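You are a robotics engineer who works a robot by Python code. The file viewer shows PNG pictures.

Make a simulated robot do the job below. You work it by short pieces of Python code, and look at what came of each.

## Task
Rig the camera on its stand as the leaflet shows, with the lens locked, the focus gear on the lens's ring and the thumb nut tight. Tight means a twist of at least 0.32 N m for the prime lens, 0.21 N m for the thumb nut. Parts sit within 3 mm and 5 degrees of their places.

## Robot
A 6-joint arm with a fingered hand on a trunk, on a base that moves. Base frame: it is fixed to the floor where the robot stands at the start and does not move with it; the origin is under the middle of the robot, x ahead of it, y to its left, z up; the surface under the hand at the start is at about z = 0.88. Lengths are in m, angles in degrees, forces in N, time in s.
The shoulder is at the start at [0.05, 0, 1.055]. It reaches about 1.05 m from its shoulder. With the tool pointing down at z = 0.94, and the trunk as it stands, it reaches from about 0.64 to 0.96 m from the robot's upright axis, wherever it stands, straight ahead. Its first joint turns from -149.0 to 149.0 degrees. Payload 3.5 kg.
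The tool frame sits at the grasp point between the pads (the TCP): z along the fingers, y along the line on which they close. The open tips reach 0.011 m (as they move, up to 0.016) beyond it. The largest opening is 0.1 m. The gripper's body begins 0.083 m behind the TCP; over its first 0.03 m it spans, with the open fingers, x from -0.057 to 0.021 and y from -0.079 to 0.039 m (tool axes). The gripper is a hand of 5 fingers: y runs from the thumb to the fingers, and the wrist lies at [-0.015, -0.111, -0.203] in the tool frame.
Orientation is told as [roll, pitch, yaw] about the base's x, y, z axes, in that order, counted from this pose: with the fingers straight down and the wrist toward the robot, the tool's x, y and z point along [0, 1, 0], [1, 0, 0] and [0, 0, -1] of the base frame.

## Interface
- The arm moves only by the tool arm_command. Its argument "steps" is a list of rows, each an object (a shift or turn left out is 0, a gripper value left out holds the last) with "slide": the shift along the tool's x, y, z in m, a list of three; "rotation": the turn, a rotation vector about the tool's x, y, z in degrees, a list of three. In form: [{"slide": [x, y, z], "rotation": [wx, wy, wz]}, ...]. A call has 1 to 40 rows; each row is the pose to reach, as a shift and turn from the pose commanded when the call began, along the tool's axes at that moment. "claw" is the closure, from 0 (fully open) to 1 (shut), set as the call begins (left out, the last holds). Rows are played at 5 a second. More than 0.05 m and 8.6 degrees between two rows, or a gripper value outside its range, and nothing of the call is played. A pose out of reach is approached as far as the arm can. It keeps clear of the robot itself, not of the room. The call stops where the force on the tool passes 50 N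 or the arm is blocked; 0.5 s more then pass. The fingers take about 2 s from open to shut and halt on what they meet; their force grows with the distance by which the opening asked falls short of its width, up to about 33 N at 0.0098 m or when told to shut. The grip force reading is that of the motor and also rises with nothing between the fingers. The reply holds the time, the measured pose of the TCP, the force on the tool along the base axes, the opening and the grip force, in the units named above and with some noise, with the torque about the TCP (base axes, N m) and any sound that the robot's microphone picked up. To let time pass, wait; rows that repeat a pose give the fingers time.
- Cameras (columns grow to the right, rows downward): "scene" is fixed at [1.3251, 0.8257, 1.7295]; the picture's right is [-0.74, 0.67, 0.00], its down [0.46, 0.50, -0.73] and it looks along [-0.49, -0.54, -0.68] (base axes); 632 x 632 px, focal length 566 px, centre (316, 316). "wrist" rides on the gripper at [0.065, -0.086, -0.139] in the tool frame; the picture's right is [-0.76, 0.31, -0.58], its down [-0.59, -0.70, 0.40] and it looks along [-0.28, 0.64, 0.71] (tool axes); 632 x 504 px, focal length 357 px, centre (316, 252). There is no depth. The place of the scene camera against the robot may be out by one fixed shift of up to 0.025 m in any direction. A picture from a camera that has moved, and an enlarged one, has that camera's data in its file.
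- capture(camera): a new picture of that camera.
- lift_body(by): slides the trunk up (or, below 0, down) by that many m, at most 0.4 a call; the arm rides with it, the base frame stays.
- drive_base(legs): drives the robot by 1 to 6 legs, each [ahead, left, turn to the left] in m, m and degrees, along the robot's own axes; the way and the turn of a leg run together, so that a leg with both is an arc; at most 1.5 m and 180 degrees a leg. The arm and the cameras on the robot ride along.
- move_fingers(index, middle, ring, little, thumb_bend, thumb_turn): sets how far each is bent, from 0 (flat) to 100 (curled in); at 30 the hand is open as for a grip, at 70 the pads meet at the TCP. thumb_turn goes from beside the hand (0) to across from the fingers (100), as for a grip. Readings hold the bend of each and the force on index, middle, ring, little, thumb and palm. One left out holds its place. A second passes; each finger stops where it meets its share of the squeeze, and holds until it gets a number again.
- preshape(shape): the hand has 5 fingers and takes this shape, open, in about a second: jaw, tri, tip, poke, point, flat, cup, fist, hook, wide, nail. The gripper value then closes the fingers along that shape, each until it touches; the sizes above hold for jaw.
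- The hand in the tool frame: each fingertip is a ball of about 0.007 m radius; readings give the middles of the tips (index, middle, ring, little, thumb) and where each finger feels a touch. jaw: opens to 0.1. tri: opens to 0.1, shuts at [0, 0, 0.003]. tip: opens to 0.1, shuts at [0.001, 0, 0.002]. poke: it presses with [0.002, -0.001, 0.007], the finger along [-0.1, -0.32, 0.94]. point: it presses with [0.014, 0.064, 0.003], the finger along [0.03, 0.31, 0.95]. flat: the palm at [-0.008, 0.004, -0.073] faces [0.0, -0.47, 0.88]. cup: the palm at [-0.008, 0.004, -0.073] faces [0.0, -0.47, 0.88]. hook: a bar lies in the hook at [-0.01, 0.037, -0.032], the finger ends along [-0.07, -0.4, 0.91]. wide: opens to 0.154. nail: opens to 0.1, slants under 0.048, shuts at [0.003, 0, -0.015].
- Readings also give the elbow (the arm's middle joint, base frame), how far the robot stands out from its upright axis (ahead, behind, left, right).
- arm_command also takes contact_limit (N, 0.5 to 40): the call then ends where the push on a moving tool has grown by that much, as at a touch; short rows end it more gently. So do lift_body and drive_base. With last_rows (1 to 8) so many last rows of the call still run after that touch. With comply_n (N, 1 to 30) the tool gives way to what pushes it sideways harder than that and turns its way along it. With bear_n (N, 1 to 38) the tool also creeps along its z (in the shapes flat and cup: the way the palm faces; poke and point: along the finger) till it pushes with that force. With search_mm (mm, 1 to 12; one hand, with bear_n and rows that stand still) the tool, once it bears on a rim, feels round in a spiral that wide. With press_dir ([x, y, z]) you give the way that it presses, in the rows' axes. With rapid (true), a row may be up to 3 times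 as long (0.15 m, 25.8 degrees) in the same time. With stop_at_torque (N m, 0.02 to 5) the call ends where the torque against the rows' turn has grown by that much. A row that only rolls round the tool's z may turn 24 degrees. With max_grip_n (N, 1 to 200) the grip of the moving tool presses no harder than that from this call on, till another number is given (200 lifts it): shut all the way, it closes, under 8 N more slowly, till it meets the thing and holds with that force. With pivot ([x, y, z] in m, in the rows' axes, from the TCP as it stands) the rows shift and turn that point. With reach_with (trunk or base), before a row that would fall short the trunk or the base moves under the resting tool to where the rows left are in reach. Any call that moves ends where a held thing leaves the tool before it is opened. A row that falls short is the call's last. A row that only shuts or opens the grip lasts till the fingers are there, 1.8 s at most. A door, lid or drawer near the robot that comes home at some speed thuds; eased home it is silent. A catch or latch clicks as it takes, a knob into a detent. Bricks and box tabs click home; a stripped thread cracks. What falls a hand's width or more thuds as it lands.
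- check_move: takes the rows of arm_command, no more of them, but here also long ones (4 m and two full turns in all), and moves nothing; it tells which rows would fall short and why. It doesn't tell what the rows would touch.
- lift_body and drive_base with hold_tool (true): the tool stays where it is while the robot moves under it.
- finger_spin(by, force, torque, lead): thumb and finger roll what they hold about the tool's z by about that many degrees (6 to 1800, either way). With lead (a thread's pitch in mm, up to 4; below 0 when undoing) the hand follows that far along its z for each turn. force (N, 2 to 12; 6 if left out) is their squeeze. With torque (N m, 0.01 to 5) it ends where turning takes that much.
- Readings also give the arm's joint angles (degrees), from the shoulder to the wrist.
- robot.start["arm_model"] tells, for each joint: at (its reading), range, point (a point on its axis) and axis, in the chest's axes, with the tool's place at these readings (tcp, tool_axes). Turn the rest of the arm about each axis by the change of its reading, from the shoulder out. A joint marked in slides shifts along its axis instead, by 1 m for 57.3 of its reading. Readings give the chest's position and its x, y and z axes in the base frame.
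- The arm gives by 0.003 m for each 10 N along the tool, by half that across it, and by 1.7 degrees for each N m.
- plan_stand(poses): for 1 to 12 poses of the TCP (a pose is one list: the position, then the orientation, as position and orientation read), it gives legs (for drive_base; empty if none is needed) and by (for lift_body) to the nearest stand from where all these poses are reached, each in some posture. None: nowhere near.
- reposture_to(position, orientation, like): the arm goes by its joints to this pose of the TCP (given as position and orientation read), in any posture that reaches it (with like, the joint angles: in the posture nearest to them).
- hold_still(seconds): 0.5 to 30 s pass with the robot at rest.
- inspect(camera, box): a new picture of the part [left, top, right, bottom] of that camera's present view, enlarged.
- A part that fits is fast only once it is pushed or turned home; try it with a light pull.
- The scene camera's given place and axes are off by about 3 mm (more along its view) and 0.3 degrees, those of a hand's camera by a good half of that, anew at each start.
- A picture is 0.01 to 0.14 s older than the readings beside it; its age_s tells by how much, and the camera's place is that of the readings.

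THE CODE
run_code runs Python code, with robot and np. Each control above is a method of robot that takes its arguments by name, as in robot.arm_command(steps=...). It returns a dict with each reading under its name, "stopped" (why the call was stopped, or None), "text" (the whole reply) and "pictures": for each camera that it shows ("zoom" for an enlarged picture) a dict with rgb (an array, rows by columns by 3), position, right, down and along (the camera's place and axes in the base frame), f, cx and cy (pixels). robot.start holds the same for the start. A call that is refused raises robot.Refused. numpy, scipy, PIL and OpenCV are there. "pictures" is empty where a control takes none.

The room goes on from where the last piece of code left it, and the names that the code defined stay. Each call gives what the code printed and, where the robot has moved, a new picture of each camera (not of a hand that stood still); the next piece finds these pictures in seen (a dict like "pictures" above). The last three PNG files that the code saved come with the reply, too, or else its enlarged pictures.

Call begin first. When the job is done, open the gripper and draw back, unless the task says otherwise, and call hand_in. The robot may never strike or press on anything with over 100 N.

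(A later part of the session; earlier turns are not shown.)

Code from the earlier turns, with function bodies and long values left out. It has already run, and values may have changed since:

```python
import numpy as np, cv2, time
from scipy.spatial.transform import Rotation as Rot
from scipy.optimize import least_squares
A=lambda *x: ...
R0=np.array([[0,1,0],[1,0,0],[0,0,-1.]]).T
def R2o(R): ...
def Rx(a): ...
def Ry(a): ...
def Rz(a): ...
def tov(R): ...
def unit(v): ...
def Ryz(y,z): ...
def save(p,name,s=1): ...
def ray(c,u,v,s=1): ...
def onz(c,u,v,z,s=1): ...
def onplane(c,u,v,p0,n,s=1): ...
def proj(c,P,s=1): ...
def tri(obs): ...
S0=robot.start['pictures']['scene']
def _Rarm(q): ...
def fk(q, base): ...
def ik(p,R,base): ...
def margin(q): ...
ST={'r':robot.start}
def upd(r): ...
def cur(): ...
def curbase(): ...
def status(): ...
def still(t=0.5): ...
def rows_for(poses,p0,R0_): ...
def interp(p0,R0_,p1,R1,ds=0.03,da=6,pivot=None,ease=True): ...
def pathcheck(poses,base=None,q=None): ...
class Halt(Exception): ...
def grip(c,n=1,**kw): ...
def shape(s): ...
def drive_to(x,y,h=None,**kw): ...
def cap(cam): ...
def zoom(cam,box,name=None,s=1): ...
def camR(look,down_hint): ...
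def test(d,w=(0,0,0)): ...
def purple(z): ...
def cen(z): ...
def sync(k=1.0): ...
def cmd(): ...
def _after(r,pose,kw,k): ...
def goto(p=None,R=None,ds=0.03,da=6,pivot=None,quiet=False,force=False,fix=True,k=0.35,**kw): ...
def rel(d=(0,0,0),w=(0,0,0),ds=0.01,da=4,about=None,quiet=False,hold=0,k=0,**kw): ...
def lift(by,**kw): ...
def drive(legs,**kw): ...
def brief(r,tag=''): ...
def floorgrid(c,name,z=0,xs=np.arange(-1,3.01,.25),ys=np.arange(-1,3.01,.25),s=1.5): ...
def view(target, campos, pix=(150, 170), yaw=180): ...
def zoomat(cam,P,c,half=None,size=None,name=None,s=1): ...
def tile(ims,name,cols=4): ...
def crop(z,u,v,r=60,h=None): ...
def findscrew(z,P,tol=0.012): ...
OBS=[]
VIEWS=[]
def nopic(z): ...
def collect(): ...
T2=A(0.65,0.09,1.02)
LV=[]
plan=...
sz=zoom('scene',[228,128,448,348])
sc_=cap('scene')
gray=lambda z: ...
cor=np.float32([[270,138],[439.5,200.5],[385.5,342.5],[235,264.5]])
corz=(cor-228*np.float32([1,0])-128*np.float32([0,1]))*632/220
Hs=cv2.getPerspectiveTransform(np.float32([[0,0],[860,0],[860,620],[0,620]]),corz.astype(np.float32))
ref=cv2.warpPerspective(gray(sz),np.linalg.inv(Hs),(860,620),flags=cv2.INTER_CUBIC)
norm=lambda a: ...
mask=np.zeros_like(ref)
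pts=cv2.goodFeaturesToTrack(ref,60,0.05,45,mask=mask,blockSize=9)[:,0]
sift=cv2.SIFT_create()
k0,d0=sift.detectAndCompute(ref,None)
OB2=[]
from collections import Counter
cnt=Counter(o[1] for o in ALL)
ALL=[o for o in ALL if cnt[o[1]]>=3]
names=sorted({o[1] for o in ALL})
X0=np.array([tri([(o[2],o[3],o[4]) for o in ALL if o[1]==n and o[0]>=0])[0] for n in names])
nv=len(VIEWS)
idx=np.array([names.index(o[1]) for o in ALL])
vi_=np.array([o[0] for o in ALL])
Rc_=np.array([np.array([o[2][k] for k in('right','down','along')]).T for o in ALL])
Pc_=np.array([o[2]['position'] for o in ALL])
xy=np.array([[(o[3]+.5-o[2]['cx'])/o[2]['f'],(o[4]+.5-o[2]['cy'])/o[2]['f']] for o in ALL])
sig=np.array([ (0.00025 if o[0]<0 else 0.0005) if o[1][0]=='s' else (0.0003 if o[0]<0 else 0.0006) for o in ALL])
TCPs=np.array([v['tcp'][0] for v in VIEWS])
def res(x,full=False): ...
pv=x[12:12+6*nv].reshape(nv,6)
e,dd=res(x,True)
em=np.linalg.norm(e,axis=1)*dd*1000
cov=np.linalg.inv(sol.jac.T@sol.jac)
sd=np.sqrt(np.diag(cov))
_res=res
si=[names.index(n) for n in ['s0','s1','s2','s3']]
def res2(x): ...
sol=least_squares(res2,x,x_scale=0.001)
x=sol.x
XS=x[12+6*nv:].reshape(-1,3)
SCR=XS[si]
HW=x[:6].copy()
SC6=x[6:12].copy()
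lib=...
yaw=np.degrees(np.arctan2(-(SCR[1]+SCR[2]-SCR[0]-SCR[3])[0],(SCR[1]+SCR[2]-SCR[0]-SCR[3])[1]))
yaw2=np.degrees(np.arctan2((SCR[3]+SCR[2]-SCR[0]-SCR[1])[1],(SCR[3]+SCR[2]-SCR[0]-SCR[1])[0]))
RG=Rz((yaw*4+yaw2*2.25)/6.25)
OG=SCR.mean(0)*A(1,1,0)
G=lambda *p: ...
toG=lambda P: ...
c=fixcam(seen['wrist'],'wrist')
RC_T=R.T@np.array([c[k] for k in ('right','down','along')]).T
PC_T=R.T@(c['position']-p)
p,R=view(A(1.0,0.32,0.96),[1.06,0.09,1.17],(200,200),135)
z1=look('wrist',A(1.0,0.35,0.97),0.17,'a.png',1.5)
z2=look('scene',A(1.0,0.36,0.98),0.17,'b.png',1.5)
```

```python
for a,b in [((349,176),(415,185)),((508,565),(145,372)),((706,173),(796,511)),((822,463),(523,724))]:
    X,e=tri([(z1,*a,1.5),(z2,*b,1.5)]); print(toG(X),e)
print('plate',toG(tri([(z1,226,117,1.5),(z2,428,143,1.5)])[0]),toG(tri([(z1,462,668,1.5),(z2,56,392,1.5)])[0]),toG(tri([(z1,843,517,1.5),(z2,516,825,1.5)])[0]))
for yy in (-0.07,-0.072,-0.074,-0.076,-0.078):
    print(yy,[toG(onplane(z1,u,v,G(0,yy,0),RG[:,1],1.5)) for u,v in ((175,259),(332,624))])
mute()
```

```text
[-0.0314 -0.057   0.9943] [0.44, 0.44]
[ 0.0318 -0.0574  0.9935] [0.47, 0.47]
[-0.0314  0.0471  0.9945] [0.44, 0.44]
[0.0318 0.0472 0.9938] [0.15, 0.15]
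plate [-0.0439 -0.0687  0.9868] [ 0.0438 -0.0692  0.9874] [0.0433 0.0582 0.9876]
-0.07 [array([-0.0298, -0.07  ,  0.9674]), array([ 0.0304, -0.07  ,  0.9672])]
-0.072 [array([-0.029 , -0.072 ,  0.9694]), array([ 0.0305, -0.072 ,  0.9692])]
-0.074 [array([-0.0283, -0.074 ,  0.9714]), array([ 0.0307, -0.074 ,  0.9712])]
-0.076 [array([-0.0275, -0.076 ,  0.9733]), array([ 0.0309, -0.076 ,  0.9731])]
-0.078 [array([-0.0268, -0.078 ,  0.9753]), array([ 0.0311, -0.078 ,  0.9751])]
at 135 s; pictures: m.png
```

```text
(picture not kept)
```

```python
lib=r'''
def applyc(c,corr):
    if corr is None or c['cam']!='wrist': return c
    t,dR,dp=corr; c=dict(c); c['position']=t+dR@(c['position']-t)+dp
    for k in('right','down','along'): c[k]=dR@c[k]
    c['tcp']=(c['tcp'][0]+dp,dR@c['tcp'][1]); return c
def refine(verbose=True):
    c=cap('wrist'); ob=[]; t=cur()[0]
    for P in SCR:
        u,v=proj(c,P)
        if (P-c['position'])@c['along']<0.05 or not(12<u<620 and 12<v<492): continue
        z=zoomat('wrist',P,c); b=findscrew(z,P,0.004)
        if b: ob.append((z,P,A(b[1]+.5,b[2]+.5)))
    if not ob: return None
    def f(x):
        corr=(t,Rot.from_rotvec(x[3:]).as_matrix(),x[:3])
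        return np.concatenate([(proj(applyc(z,corr),P)-uv)/z['f']/0.0005 for z,P,uv in ob]+[x[:3]/0.0005,x[3:]/np.radians(0.08)])
    s=least_squares(f,np.zeros(6),x_scale=0.001); x=s.x
    if verbose: print('refine n',len(ob),(x[:3]*1000).round(2),np.degrees(x[3:]).round(2),'res',np.abs(s.fun[:-6]).max().round(1))
    return (t,Rot.from_rotvec(x[3:]).as_matrix(),x[:3])
'''
open('lib4.py','w').write(lib); exec(lib)
co=refine(); z1c=applyc(z1,co)
for a,b in [((349,176),(415,185)),((508,565),(145,372)),((706,173),(796,511)),((822,463),(523,724))]:
    X,e=tri([(z1c,*a,1.5),(z2,*b,1.5)]); print(toG(X),e)
for yy in (-0.069,-0.07,-0.071):
    print(yy,[toG(onplane(z1c,u,v,G(0,yy,0),RG[:,1],1.5)) for u,v in ((175,259),(332,624))])
draw(z1c,'a.png',[circle(G(sx*0.03,-0.07,0.9675),RG[:,1],r) for sx in(-1,1) for r in (0.0095,0.013)]+[circle(G(sx*0.03,-0.0685,0.9675),RG[:,1],0.008) for sx in(-1,1)],s=1.5)
goto(A(1.08,0.15,1.17),Rz(160)@R0,quiet=True)
drive_to(1.55,-0.10)
p,R=view(A(0.83,-0.24,0.9),[1.0,-0.22,1.28],(190,190),190); print(p,R2o(R)); goto(p,R); still()
w1=cap('wrist')
```

```text
refine n 3 [-0.47 -0.4   0.43] [0.04 0.04 0.01] res 0.9
[-0.0318 -0.057   0.9944] [0.07, 0.07]
[ 0.0315 -0.0573  0.9936] [0.16, 0.16]
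[-0.0317  0.0472  0.9948] [0.05, 0.05]
[0.0315 0.0473 0.9941] [0.19, 0.19]
-0.069 [array([-0.0309, -0.069 ,  0.9667]), array([ 0.0297, -0.069 ,  0.9664])]
-0.07 [array([-0.0305, -0.07  ,  0.9677]), array([ 0.0298, -0.07  ,  0.9674])]
-0.071 [array([-0.0301, -0.071 ,  0.9687]), array([ 0.0299, -0.071 ,  0.9684])]
drive t=140.3 p=[0.8766, -0.1454, 1.1708] o=[-0.2, -0.1, 159.6] F=[0.4, 0.3, 0.1] T=[-0.01, -0.02, 0.02] w=0.1 g=0.1 
  base [  1.5519  -0.0982 179.5      1.2028]
[ 0.9359 -0.1484  1.1348] [  -5.582    13.3818 -173.3421]
goto t=142.3 p=[0.935, -0.1486, 1.1351] o=[-5.5, 13.5, -173.4] F=[0.5, -0.1, 0.6] T=[0.02, 0.04, -0.01] w=0.1 g=0.1
at 143 s; pictures: scene, wrist, a.png
```

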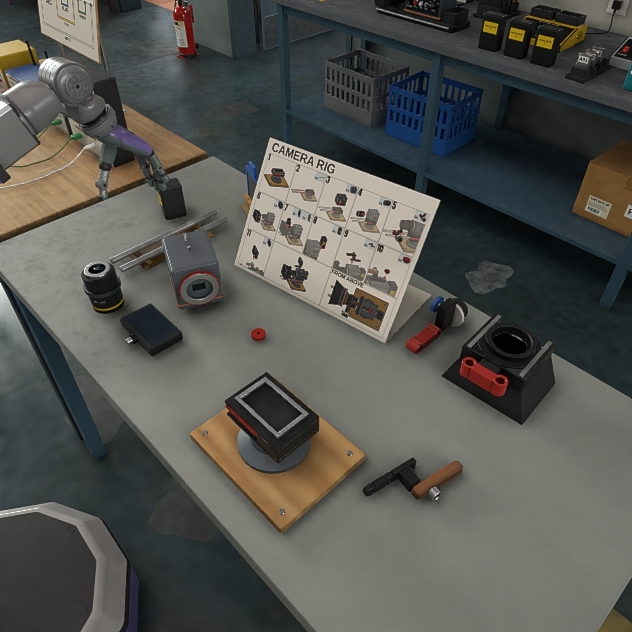

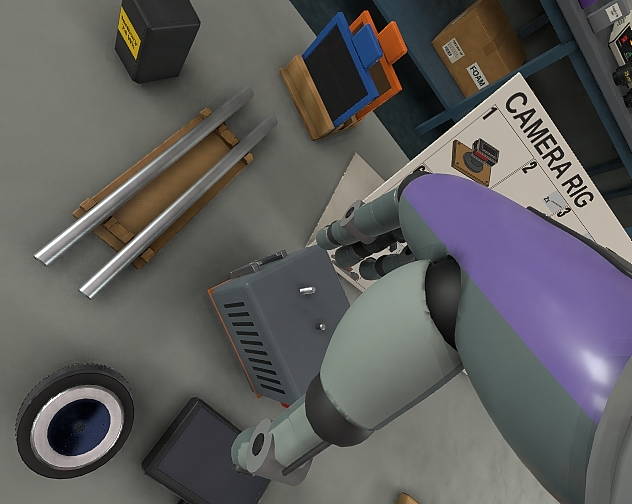

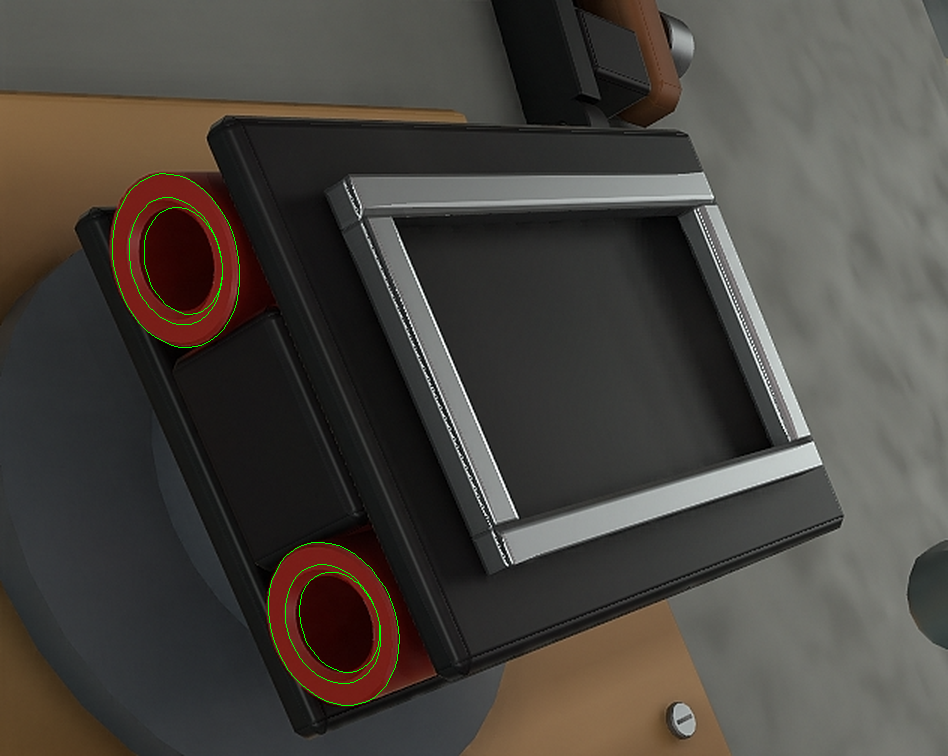

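```python
za=zoom('wrist',[10,70,300,301],'a.png',1.5); zb=zoom('scene',[100,180,240,320],'b.png',1.5)
```

```text
at 143 s; pictures: a.png, b.png
```

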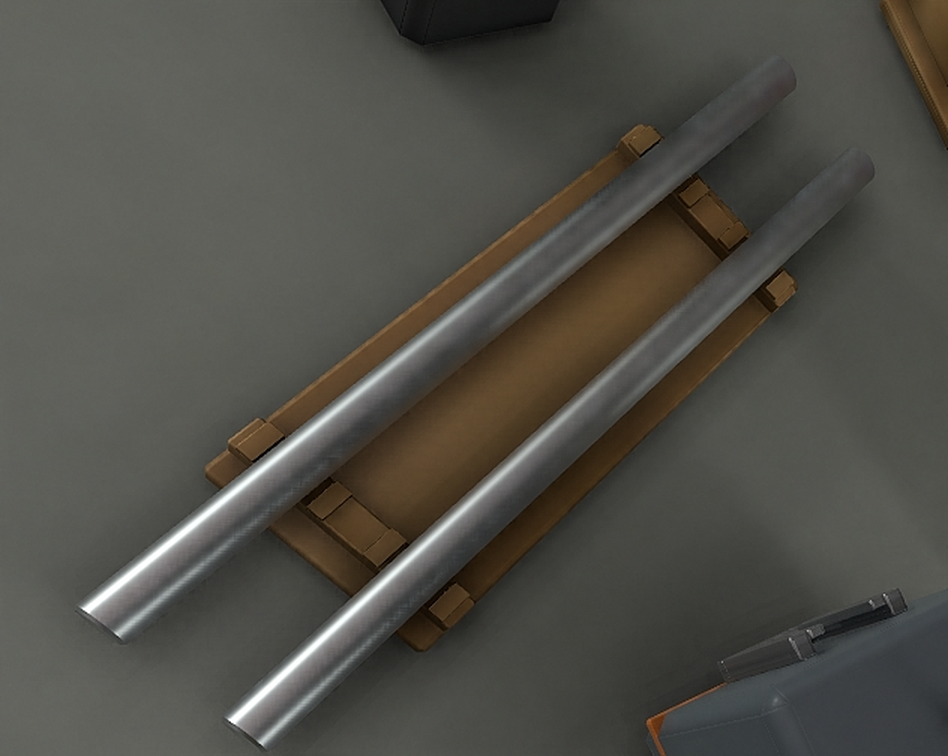

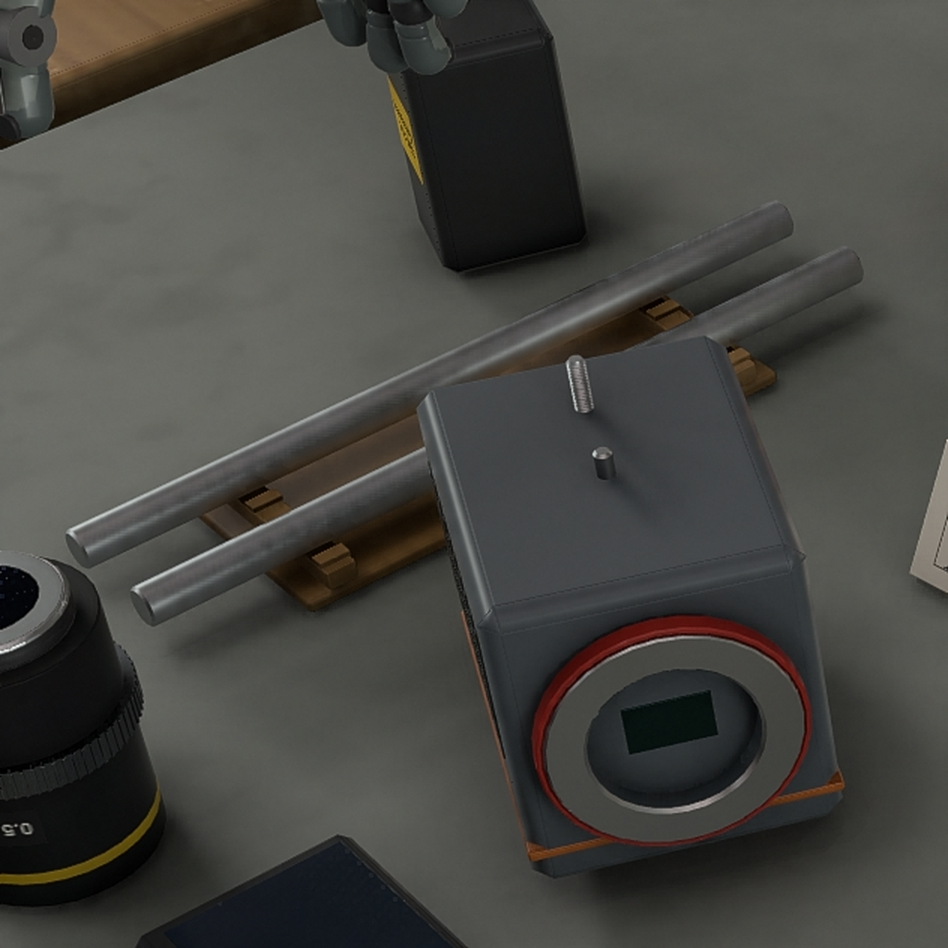

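```python
rods=[]
for a,b in [((99,625),(77,549)),((786,74),(783,216)),((245,736),(143,606)),((864,165),(853,263))]:
    X,e=tri([(za,*a,1.5),(zb,*b,1.5)]); print(X,e); rods.append(X)
for i in (0,2):
    d=rods[i+1]-rods[i]; print(np.linalg.norm(d),np.degrees(np.arctan2(d[1],d[0])),(rods[i]+rods[i+1])/2)
print('cradle',tri([(za,422,650,1.5),(zb,311,610,1.5)]),tri([(za,255,430,1.5),(zb,215,480,1.5)]), tri([(za,450,598,1.5),(zb,330,555,1.5)]))
print('stud',tri([(w1,312,290),(zb,576,360,1.5)]),tri([(w1,301,292),(zb,584,408,1.5)]),'pin',tri([(w1,323,327),(zb,603,453,1.5)]))
print('lens top',tri([(w1,78,429),(fixcam(S0,'scene'),97,268.5)]))
mute()
```

```text
[ 0.9728 -0.2781  0.8997] [0.06, 0.06]
[ 0.6742 -0.2848  0.9019] [0.56, 0.56]
[ 0.9716 -0.2332  0.9004] [0.15, 0.15]
[ 0.6728 -0.2408  0.9015] [0.52, 0.52]
0.29874179850292376 -178.72754651746138 [ 0.8235 -0.2815  0.9008]
0.29885936360503035 -178.5371558186578 [ 0.8222 -0.237   0.901 ]
cradle (array([ 0.9204, -0.2183,  0.8803]), [0.3, 0.3]) (array([ 0.9094, -0.2966,  0.8889]), [3.14, 3.14]) (array([ 0.9062, -0.2242,  0.8937]), [0.61, 0.61])
stud (array([ 0.8608, -0.1049,  1.0146]), [0.51, 0.51]) (array([ 0.8613, -0.105 ,  0.9964]), [0.6, 0.6]) pin (array([ 0.8748, -0.07  ,  1.0049]), [0.07, 0.07])
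lens top (array([ 1.0415, -0.1691,  0.978 ]), [1.27, 1.27])
at 143 s; pictures: m.png
```

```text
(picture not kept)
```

```python
Rp=Rz(91.4)@R0
print(ik(A(0.8235,-0.2815,0.90),Rp,curbase()))
goto(A(0.86,-0.24,1.12),Rz(130)@R0,quiet=True); goto(A(0.8235,-0.2815,1.06),Rp)
for s in ('jaw','tri','tip','nail','wide'):
    shape(s)
    for c in (0,0.5,0.75,0.85):
        r=upd(robot.arm_command(steps=[{'slide':[0,0,0]}],claw=c)); print(s,c,r['gripper_width'],r['bend'],(np.array(r['fingertips'])*1000).round(0).astype(int).tolist())
shape('jaw'); grip(0.74)
```

```text
[array([-24.5208,  82.1468,   0.    ,  14.3655, -33.988 , -96.9258, 112.8863]), array([-24.5208,  82.1468,   0.    ,  14.3655, 146.012 ,  96.9258, -67.1137])]
goto t=148.7 p=[0.8221, -0.2811, 1.0588] o=[0.2, 0.1, 91.4] F=[-0.1, -0.3, -0.5] T=[-0.01, 0.01, -0.01] w=0.1 g=0.1 
jaw 0 0.1 [30.0, 30.0, 30.0, 30.0, 30.0, 98.0] [[6, 54, 0], [-11, 58, 4], [-28, 57, 0], [-43, 54, -21], [0, -58, 3]]
jaw 0.5 0.0495 [50.0, 50.0, 50.0, 50.0, 50.0, 100.0] [[6, 32, 4], [-11, 32, 3], [-26, 33, 1], [-43, 34, -13], [0, -32, 3]]
jaw 0.75 0.0261 [64.0, 61.0, 60.0, 60.0, 60.0, 100.0] [[6, 17, 3], [-11, 19, 3], [-27, 20, 1], [-43, 21, -11], [1, -17, 3]]
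jaw 0.85 0.0148 [64.0, 64.0, 64.0, 64.0, 64.0, 100.0] [[6, 14, 4], [-11, 14, 3], [-26, 14, 2], [-43, 17, -12], [1, -14, 2]]
tri 0 0.0993 [30.0, 30.0, 93.0, 95.0, 28.0, 98.0] [[10, 55, 0], [-9, 57, 3], [-25, -17, -40], [-34, -17, -49], [0, -58, 3]]
tri 0.5 0.0504 [50.0, 51.0, 94.0, 96.0, 50.0, 100.0] [[9, 32, 4], [-9, 32, 3], [-24, -17, -41], [-33, -16, -49], [0, -31, 3]]
tri 0.75 0.0245 [60.0, 60.0, 94.0, 96.0, 60.0, 100.0] [[9, 19, 4], [-9, 20, 2], [-24, -17, -41], [-34, -16, -48], [0, -20, 3]]
tri 0.85 0.0137 [64.0, 64.0, 94.0, 96.0, 64.0, 100.0] [[9, 13, 4], [-9, 15, 4], [-24, -17, -41], [-34, -16, -49], [0, -16, 3]]
tip 0 0.0997 [30.0, 91.0, 94.0, 96.0, 28.0, 98.0] [[1, 56, -1], [-9, -13, -32], [-24, -17, -41], [-34, -16, -49], [-1, -58, 3]]
tip 0.5 0.0523 [49.0, 91.0, 93.0, 96.0, 50.0, 100.0] [[0, 32, 4], [-9, -11, -32], [-24, -17, -40], [-33, -16, -48], [0, -33, 3]]
tip 0.75 0.0273 [60.0, 91.0, 94.0, 96.0, 60.0, 100.0] [[1, 18, 4], [-9, -12, -32], [-24, -16, -40], [-33, -17, -49], [-1, -21, 4]]
tip 0.85 0.0137 [64.0, 91.0, 94.0, 96.0, 65.0, 100.0] [[0, 14, 3], [-9, -12, -32], [-23, -17, -42], [-33, -17, -49], [0, -15, 2]]
nail 0 0.0993 [30.0, 91.0, 94.0, 96.0, 28.0, 98.0] [[0, 56, -1], [-9, -11, -32], [-23, -17, -42], [-33, -17, -49], [0, -58, 3]]
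nail 0.5 0.0494 [57.0, 91.0, 94.0, 96.0, 40.0, 100.0] [[2, 32, -12], [-10, -11, -32], [-23, -17, -42], [-33, -17, -49], [1, -32, -12]]
nail 0.75 0.0251 [71.0, 91.0, 93.0, 96.0, 48.0, 100.0] [[2, 20, -14], [-10, -10, -32], [-24, -17, -40], [-32, -16, -49], [2, -20, -15]]
nail 0.85 0.015 [74.0, 91.0, 94.0, 96.0, 48.0, 100.0] [[4, 16, -16], [-8, -12, -32], [-24, -17, -40], [-32, -16, -48], [3, -15, -15]]
wide 0 0.1515 [11.0, 13.0, 10.0, 0.0, 0.0, 100.0] [[6, 82, -20], [-11, 83, -16], [-27, 84, -20], [-48, 77, -42], [0, -84, -13]]
wide 0.5 0.077 [39.0, 39.0, 39.0, 39.0, 39.0, 99.0] [[6, 45, 3], [-11, 45, 3], [-27, 47, 2], [-43, 46, -17], [0, -47, 3]]
wide 0.75 0.0372 [56.0, 55.0, 54.0, 55.0, 55.0, 100.0] [[6, 24, 4], [-12, 25, 5], [-28, 27, 0], [-44, 29, -12], [0, -27, 3]]
wide 0.85 0.0224 [61.0, 61.0, 61.0, 60.0, 61.0, 100.0] [[6, 17, 4], [-11, 19, 5], [-27, 19, 1], [-43, 21, -12], [0, -18, 3]]
grip t=180.9 p=[0.822, -0.2811, 1.059] o=[0.2, 0.1, 91.4] F=[-0.11, -0.03, -0.09] T=[0.0, -0.01, 0.02] w=0.0265 g=0.0 
  ff [0.0, 0.0, 0.1, 0.0, 0.0, 0.0]
at 181 s; pictures: scene, wrist
```

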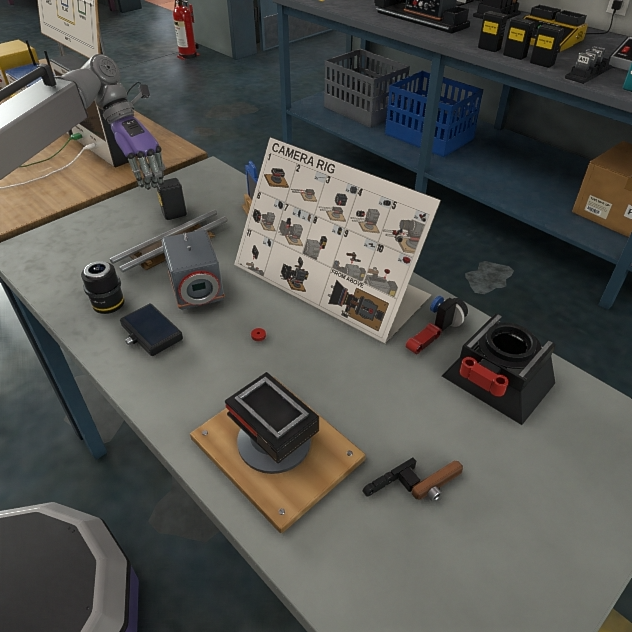

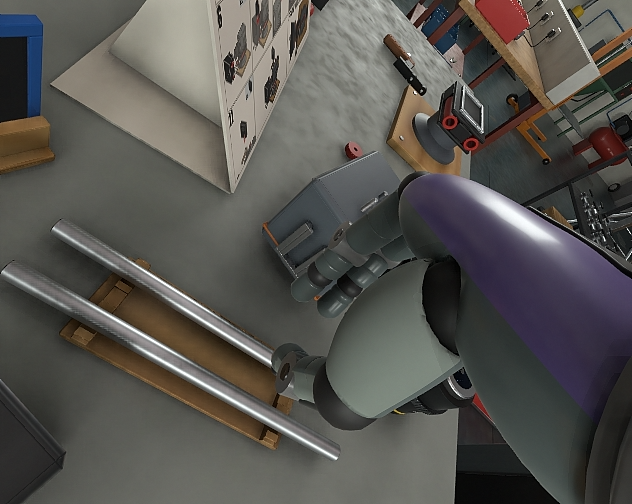

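```python
shape('tri'); grip(0.72)
goto(A(0.8235,-0.2815,0.95),Rp)
still(); c=cap('wrist'); draw(c,'a.png',[[rods[0],rods[1]],[rods[2],rods[3]]],[cur()[0]],s=1.3)
r=goto(A(0.8235,-0.2815,0.9015),Rp,ds=0.01,contact_limit=4)
still(); look('scene',A(0.8235,-0.2815,0.93),0.25,'b.png')
```

```text
grip t=184.1 p=[0.822, -0.2811, 1.059] o=[0.2, 0.1, 91.4] F=[0.03, 0.01, -0.07] T=[-0.01, 0.01, 0.02] w=0.029 g=0.0 
  ff [0.0, 0.0, 0.1, 0.0, 0.0, 0.0]
goto t=186.5 p=[0.8231, -0.2826, 0.9495] o=[0.1, 0.0, 91.4] F=[-0.2, 0.5, -0.2] T=[-0.02, -0.04, -0.01] w=0.03 g=0.1 
goto t=189.5 p=[0.8232, -0.2816, 0.9007] o=[0.1, 0.0, 91.4] F=[-0.3, -0.2, -0.5] T=[0.02, -0.01, 0.02] w=0.03 g=0.1
at 190 s; pictures: scene, wrist, a.png, b.png
```

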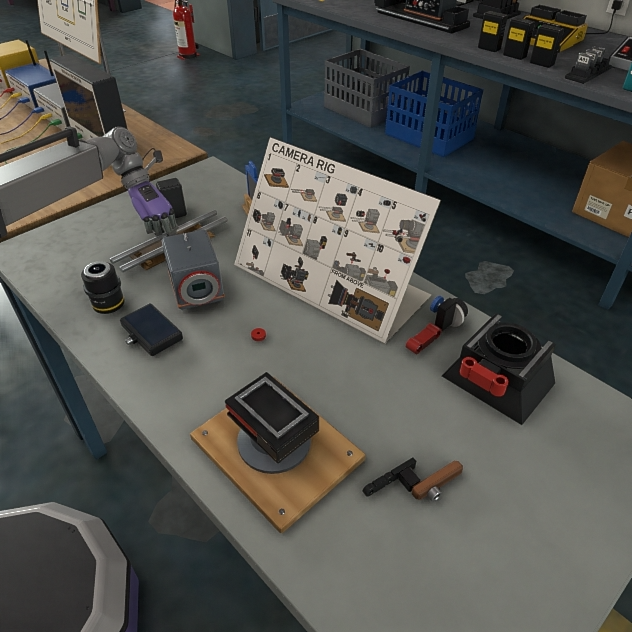

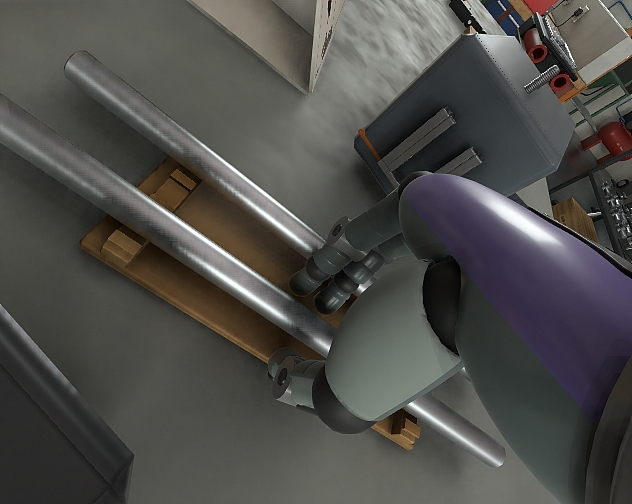

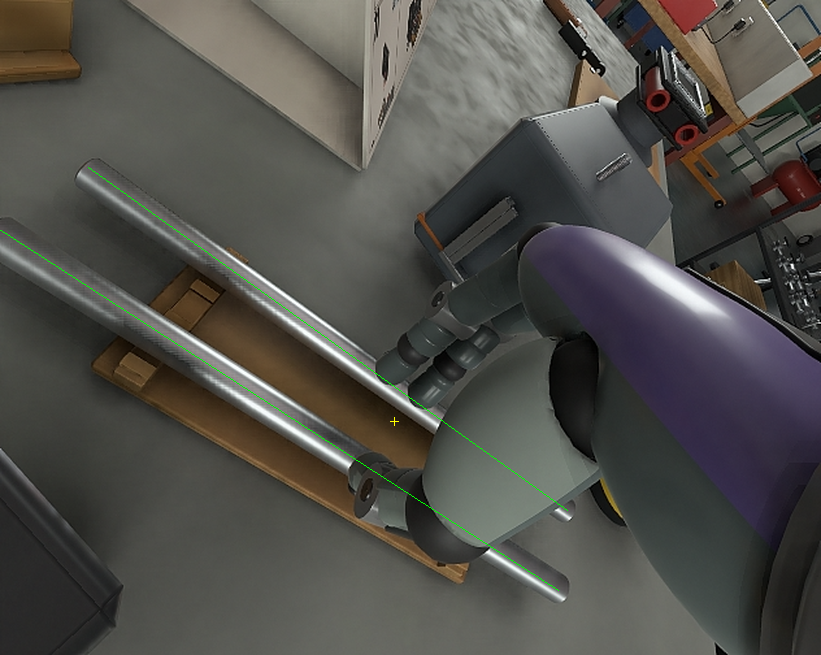

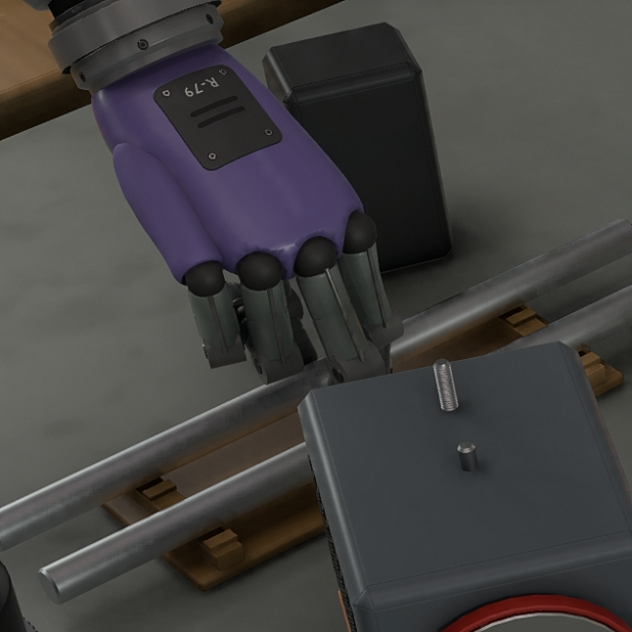

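```python
r=grip(1.0,n=3); print(r['text'])
rel((0,0,0.03),ds=0.006); r=still(1.0); brief(r); print(r['finger forces'],r['fingertips'])
```

```text
grip t=192.2 p=[0.8233, -0.2816, 0.9007] o=[0.1, 0.0, 91.4] F=[-0.06, -0.02, 0.07] T=[-0.01, 0.02, 0.0] w=0.0056 g=33.1 touch: [[0.0083, 0.0091, -0.0206], [-0.0101, 0.0095, -0.0168], -, -, [0.0019, -0.005, -0.02]]
  ff [0.3, 1.0, 0.1, 0.0, 0.6, 0.0]
t: 192.2
position: [0.8233, -0.2816, 0.9007]
orientation: [0.1, 0.0, 91.4]
contact_force: [0.5, -1.1, -1.6]
mean force: [-0.06, -0.02, 0.07]
torque: [-0.01, 0.02, 0.0]
gripper_width: 0.0056
finger_force: 33.1
shape: tri
bend: [68.0, 72.0, 95.0, 97.0, 75.0, 100.0]
finger forces: [0.3, 1.0, 0.1, 0.0, 0.6, 0.0]
fingertips: [[0.0082, 0.0102, 0.0032], [-0.0088, 0.0043, 0.0024], [-0.0228, -0.0174, -0.0429], [-0.0322, -0.0164, -0.0508], [0.0021, 0.0018, -0.0016]]
touch: [[0.0083, 0.0091, -0.0206], [-0.0101, 0.0095, -0.0168], -, -, [0.0019, -0.005, -0.02]]
joint angles: [-24.8, 82.3, 0.0, 14.3, -34.0, -96.9, 112.9]
elbow: [0.9334, -0.3523, 1.119]
joints allow a turn about the tool's z of: [40.0, -250.0]
trunk travel left (down, up): [-0.698, 0.012]
robot x, y, heading: [1.5521, -0.098, 179.5]
stands out: [0.808, 0.321, 0.367, 0.31]
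chest position: [1.5515, -0.0987, 1.2035]
chest axes: [[-0.9999, 0.0143, -0.001], [-0.0143, -0.9999, -0.0013], [-0.001, -0.0013, 1.0]]
rel t=193.7 p=[0.8242, -0.2818, 0.9314] o=[0.1, 0.0, 91.4] F=[-0.7, 0.3, -0.2] T=[0.0, 0.0, 0.01] w=0.0 g=32.9 touch: [-, -, -, -, [-0.0033, -0.0018, -0.0304]]
 t=194.7 p=[0.8242, -0.2818, 0.9312] o=[0.1, 0.0, 91.4] F=[0.06, 0.02, -0.56] T=[-0.05, 0.02, 0.0] w=0.0 g=33.6 touch: [-, -, -, -, [-0.0032, -0.0018, -0.0284]]
[0.3, 0.0, 0.0, 0.1, 0.8, 0.1] [[0.0091, 0.0041, 0.0008], [-0.0091, -0.0086, -0.0025], [-0.0231, -0.02, -0.0554], [-0.0319, -0.0169, -0.0622], [0.0018, 0.0124, -0.0038]]
at 195 s; pictures: scene, wrist
```

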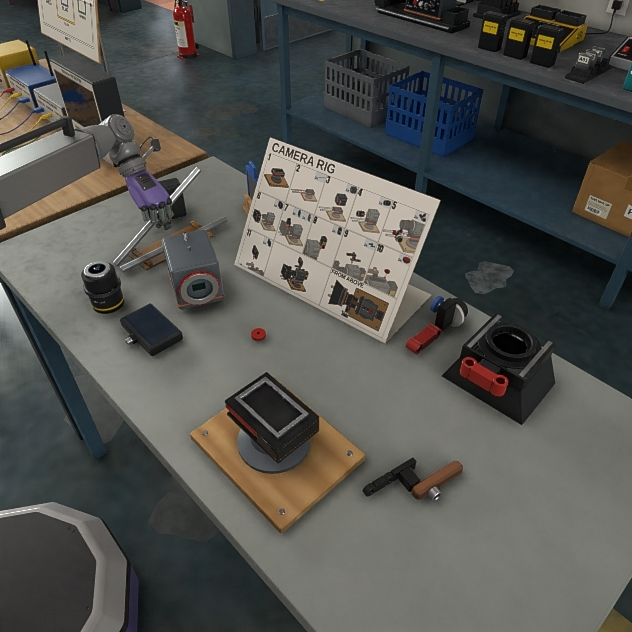

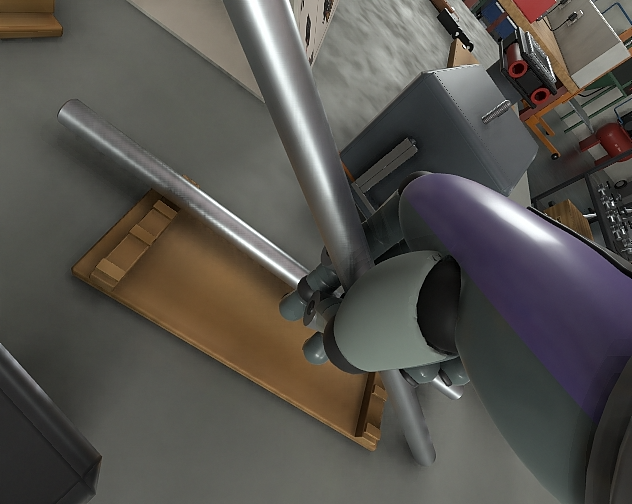

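```python
zb=zoom('scene',[95,150,235,290],'b.png',1.5); za=cap('wrist')
```

```text
at 195 s; pictures: b.png
```

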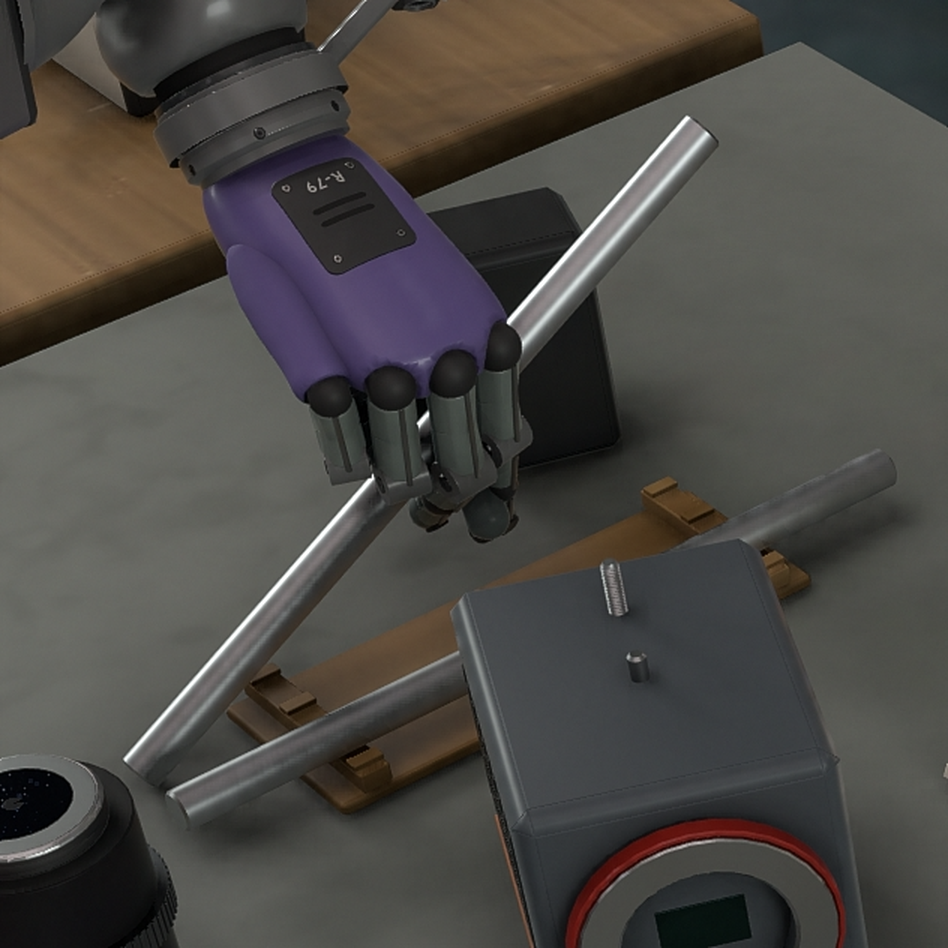

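```python
X,e=tri([(za,427,456),(zb,143,770,1.5)]); print(X,e)
d=ray(zb,704,129,1.5); 
for t in np.arange(1.35,1.5,0.01):
    P=zb['position']+d*t
    if abs(np.linalg.norm(P-X)-0.3)<0.01: print(P,np.linalg.norm(P-X),proj(za,X+0.7*(P-X)))
rel((0,0,-0.031),ds=0.003,contact_limit=5); r=still(); print(r['finger forces'],r['fingertips'])
zb=zoom('scene',[95,150,235,290],'b.png',1.2)
```

```text
[ 0.9634 -0.2818  0.8853] [0.75, 0.75]
[ 0.7395 -0.2195  1.0743] 0.29957458331400555 [442.12   141.7898]
[ 0.7352 -0.2272  1.0696] 0.29838750211064424 [427.8447 148.9854]
[ 0.7309 -0.2349  1.0649] 0.2975319678016118 [413.133 156.401]
[ 0.7266 -0.2426  1.0602] 0.29701084544502565 [397.9645 164.0468]
[ 0.7223 -0.2503  1.0555] 0.29682589637704887 [382.3177 171.9337]
[ 0.718  -0.258   1.0508] 0.2969777486750619 [366.1696 180.0733]
[ 0.7137 -0.2657  1.0461] 0.2974658865419323 [349.4956 188.4779]
[ 0.7094 -0.2735  1.0414] 0.2982886590272037 [332.2697 197.1608]
[ 0.7051 -0.2812  1.0367] 0.2994433077434141 [314.464  206.1359]
[ 0.7008 -0.2889  1.0321] 0.3009260125020544 [296.0487 215.4183]
[ 0.6965 -0.2966  1.0274] 0.3027319531342144 [276.992 225.024]
[ 0.6922 -0.3043  1.0227] 0.30485538521818156 [257.2598 234.9702]
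[ 0.6879 -0.312   1.018 ] 0.3072897270404519 [236.8154 245.2754]
rel t=197.3 p=[0.8235, -0.2793, 0.9004] o=[-0.4, 0.1, 91.5] F=[0.0, 1.1, 1.2] T=[0.02, -0.34, 0.05] w=0.0 g=33.2 touch: [[0.0097, 0.0112, -0.0395], -, [-0.0257, 0.0031, -0.0372], -, [-0.0015, -0.0034, -0.0318]]
[3.4, 0.0, 11.3, 0.0, 9.7, 0.1] [[0.0073, 0.004, 0.0014], [-0.0091, -0.0086, -0.0025], [-0.0234, -0.0187, -0.0576], [-0.0319, -0.0169, -0.0622], [0.0004, 0.0122, -0.0043]]
at 198 s; pictures: scene, wrist, b.png
```

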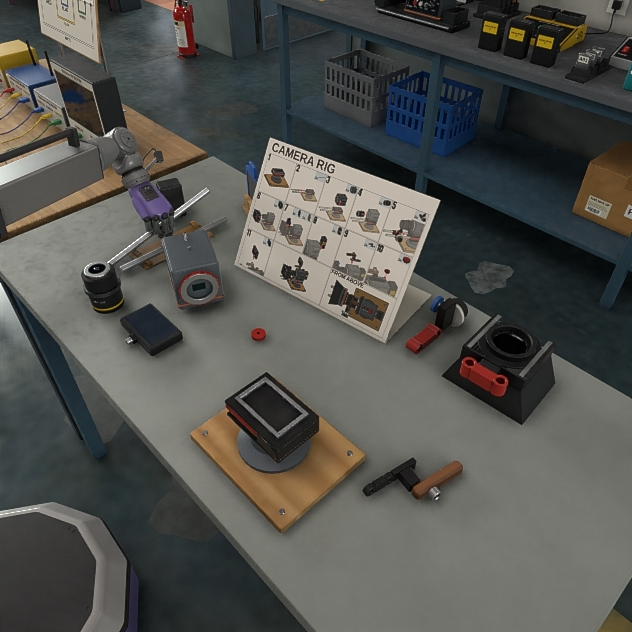

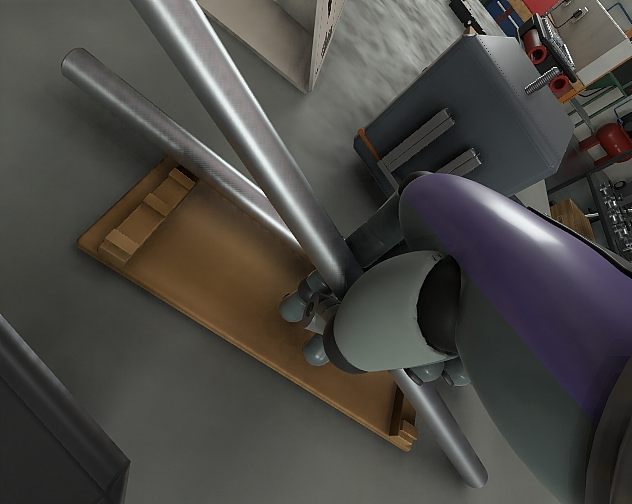

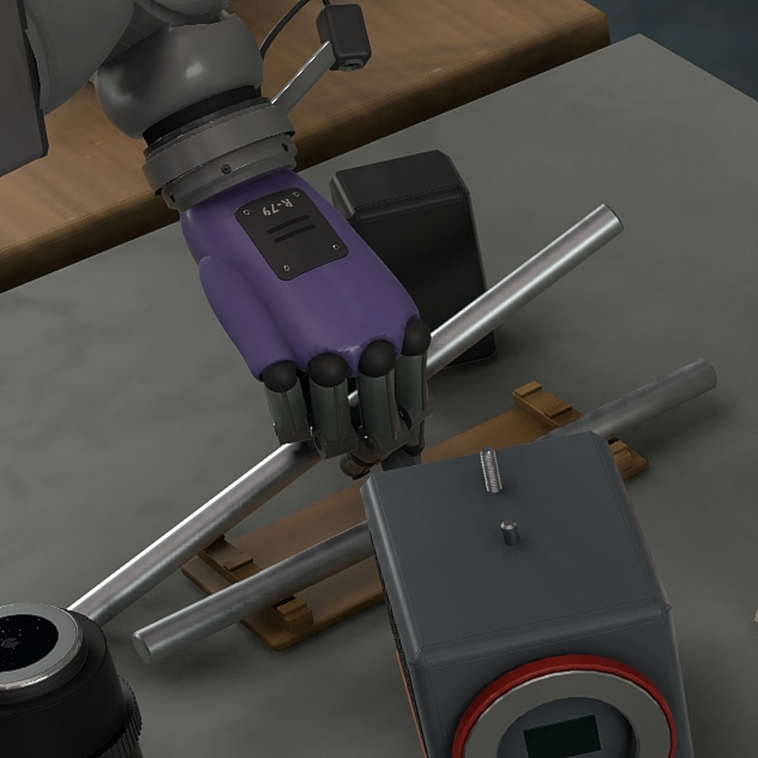

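```python
za=cap('wrist')
def plane_of(c,a,b,s=1):
    n=unit(np.cross(ray(c,*a,s),ray(c,*b,s))); return n,n@c['position']
def line_from(p1,p2):
    d=unit(np.cross(p1[0],p2[0])); X=np.linalg.lstsq(np.array([p1[0],p2[0]]),A(p1[1],p2[1]),rcond=None)[0]; return X,d
def closest(X,d,c,u,v,s=1):
    r_=ray(c,u,v,s); t=np.linalg.lstsq(np.array([d,-r_]).T,c['position']-X,rcond=None)[0]; return X+d*t[0]
X,d=line_from(plane_of(za,(162,0),(476,478)),plane_of(zb,(613,217),(80,618),1.2))
print(closest(X,d,za,476,478),closest(X,d,zb,613,217,1.2))
for xx in (0.905,0.8235,0.742): print(X+d*(xx-X[0])/d[0], 'notch y',-0.2815+(xx-0.8235)*0.0239)
mute()
```

```text
[ 0.9798 -0.2874  0.8858] [ 0.6953 -0.2699  0.9806]
[ 0.905  -0.2828  0.9107] notch y -0.27955215
[ 0.8235 -0.2778  0.9379] notch y -0.2815
[ 0.742  -0.2728  0.965 ] notch y -0.28344784999999995
at 198 s; pictures: m.png
```

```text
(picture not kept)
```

```python
rel((0,-0.0025,-0.001),ds=0.002)
ims=[]
for cl in (0.95,0.91,0.87):
    r=grip(cl,n=3); print(r['fingertips']); ims.append(zoom('scene',[95,160,235,300])['rgb'][:,:][::1,::1])
tile([cv2.resize(i.astype(np.uint8),None,fx=.65,fy=.65) for i in ims],'a.png',3)
```

```text
rel t=198.8 p=[0.8249, -0.284, 0.9] o=[-0.5, 0.1, 91.5] F=[-0.3, -0.1, 1.0] T=[0.03, -0.3, 0.09] w=0.0 g=33.6 touch: [[0.0106, 0.0103, -0.0392], -, [-0.0249, 0.0032, -0.0365], -, [0.0, -0.0042, -0.033]]
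grip t=200.9 p=[0.8238, -0.2841, 0.8989] o=[-0.1, 0.0, 91.5] F=[-0.12, 0.08, -0.12] T=[-0.03, 0.01, 0.0] w=0.0102 g=7.3 touch: [[0.0087, 0.006, -0.0028], [-0.0077, 0.005, 0.0012], -, -, [0.0001, -0.0087, 0.0019]]
  ff [0.8, 0.3, 0.0, 0.0, 1.4, 0.1]
[[0.009, 0.0107, 0.0027], [-0.0086, 0.0103, 0.004], [-0.0244, -0.0153, -0.0408], [-0.0338, -0.016, -0.0487], [-0.0001, -0.014, 0.0038]]
grip t=202.1 p=[0.8237, -0.284, 0.8988] o=[-0.1, -0.1, 91.5] F=[-0.29, -0.32, -0.05] T=[-0.01, 0.01, 0.01] w=0.0076 g=0.9 touch: [-, [-0.0089, 0.0049, -0.0043], -, -, [-0.0005, -0.007, -0.0065]]
  ff [0.1, 0.5, 0.0, 0.1, 0.4, 0.1]
[[0.0084, 0.0129, 0.0028], [-0.0092, 0.0062, 0.0036], [-0.0232, -0.0177, -0.0483], [-0.0315, -0.0168, -0.0572], [0.0002, -0.0097, 0.0022]]
grip t=203.2 p=[0.8238, -0.284, 0.8991] o=[-0.1, -0.1, 91.5] F=[-0.2, -0.05, -0.31] T=[0.02, -0.03, 0.0] w=0.0143 g=0.1 
  ff [0.1, 0.0, 0.0, 0.0, 0.2, 0.0]
[[0.0081, 0.0131, 0.0037], [-0.0089, 0.0141, 0.0028], [-0.0238, -0.0156, -0.0413], [-0.0328, -0.0155, -0.0485], [0.0002, -0.0151, 0.0033]]
at 203 s; pictures: scene, wrist, a.png
```

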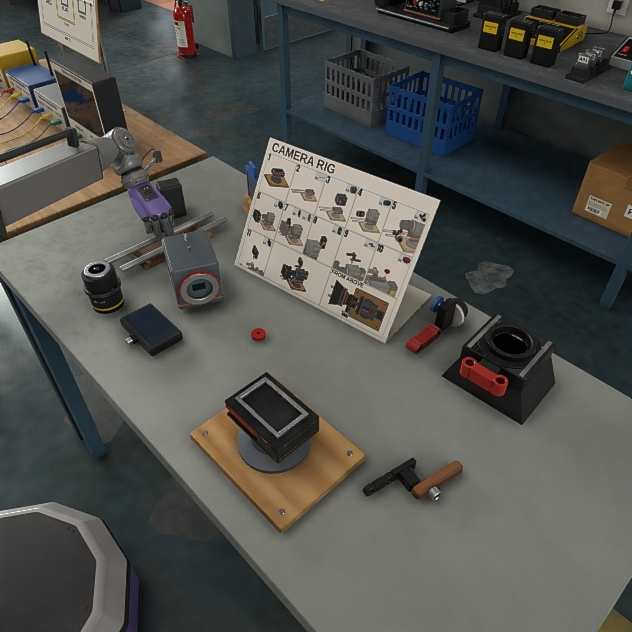

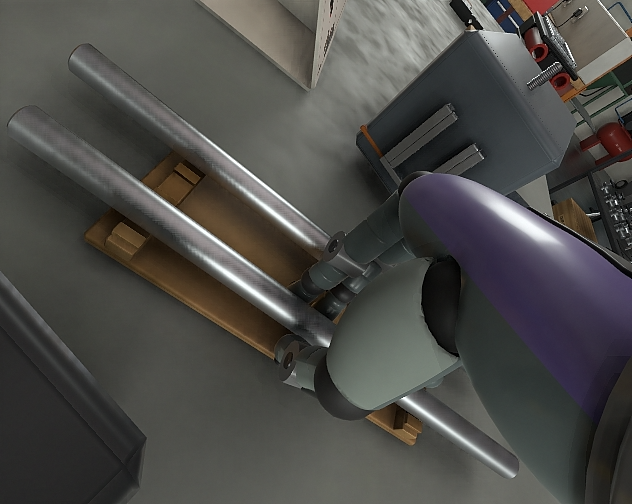

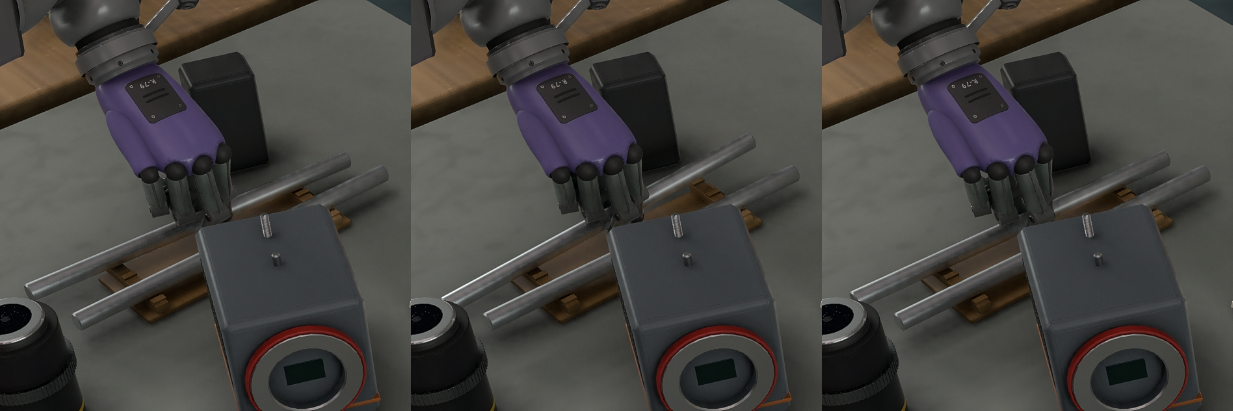

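```python
grip(0.72); rel((0,0,0.03),ds=0.01); goto(A(0.86,-0.25,1.12),Rp,quiet=True)
# hand side-on to the scene camera
P=A(0.95,0.05,1.15); v=unit(S0['position']-P)
Rs=Ryz(np.cross([0,0,-1],-v) , A(0,0,-1)-v*(-v[2]))
print(R2o(Rs),Rs, Rs[:,0]@v)
goto(A(0.92,-0.1,1.15),Rz(140)@R0,quiet=True)
print(pathcheck(interp(*cmd(),P,Rs))[:2])
```

```text
grip t=204.2 p=[0.8238, -0.284, 0.899] o=[-0.1, -0.1, 91.5] F=[0.11, 0.01, -0.03] T=[0.01, 0.01, -0.02] w=0.0293 g=0.0 
  ff [0.0, 0.0, 0.0, 0.0, 0.0, 0.0]
rel t=205.1 p=[0.8242, -0.284, 0.9309] o=[-0.1, 0.0, 91.4] F=[-0.7, 0.7, 0.1] T=[0.0, 0.02, 0.0] w=0.0294 g=0.1 
[-33.9232   0.     154.1933] [[-0.3612 -0.9003  0.243 ]
 [-0.747   0.4353  0.5024]
 [-0.5581 -0.     -0.8298]] -0.9999999999999998
(np.float64(7.229187619321247), np.float64(4.998647698468552))
at 210 s; pictures: scene, wrist
```

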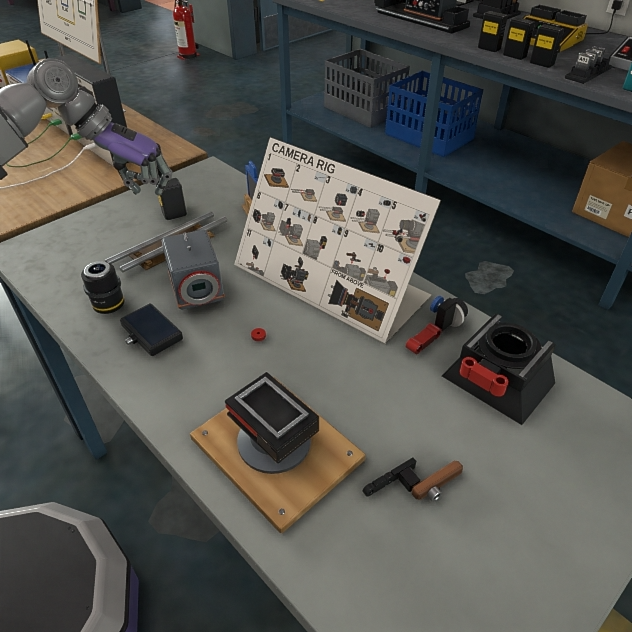

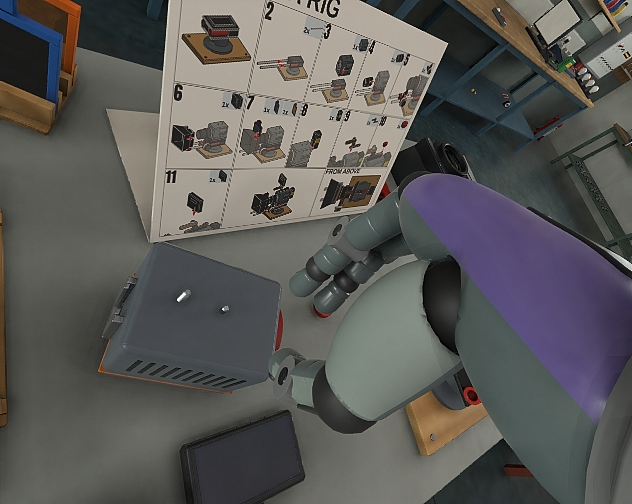

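```python
goto(P,Rs,quiet=True); ims=[]
def side(tag):
    z=look('scene',cur()[0]+cur()[1]@A(0,-0.005,-0.045),0.2); p,R=cur()
    L=[[p+R@A(0,y,zz) for y in(-0.07,0.07)] for zz in (0,-0.02,-0.04,-0.06)]+[[p+R@A(0,y,zz) for zz in(0.02,-0.08)] for y in (0,)]
    im=draw(bright(z,0.8),None,L,s=0.7); cv2.putText(im,tag,(5,20),0,0.6,(255,255,0),1); ims.append(im)
for s,cl in [('jaw',0.85),('jaw',0.6),('jaw',0.35),('wide',0.38),('tri',0.85),('nail',0.85)]:
    shape(s); upd(robot.arm_command(steps=[{'slide':[0,0,0]}]*2,claw=cl)); side(f'{s} {ST["r"]["gripper_width"]}')
tile(ims,'a.png',3)
```

```text
at 231 s; pictures: scene, wrist, a.png
```

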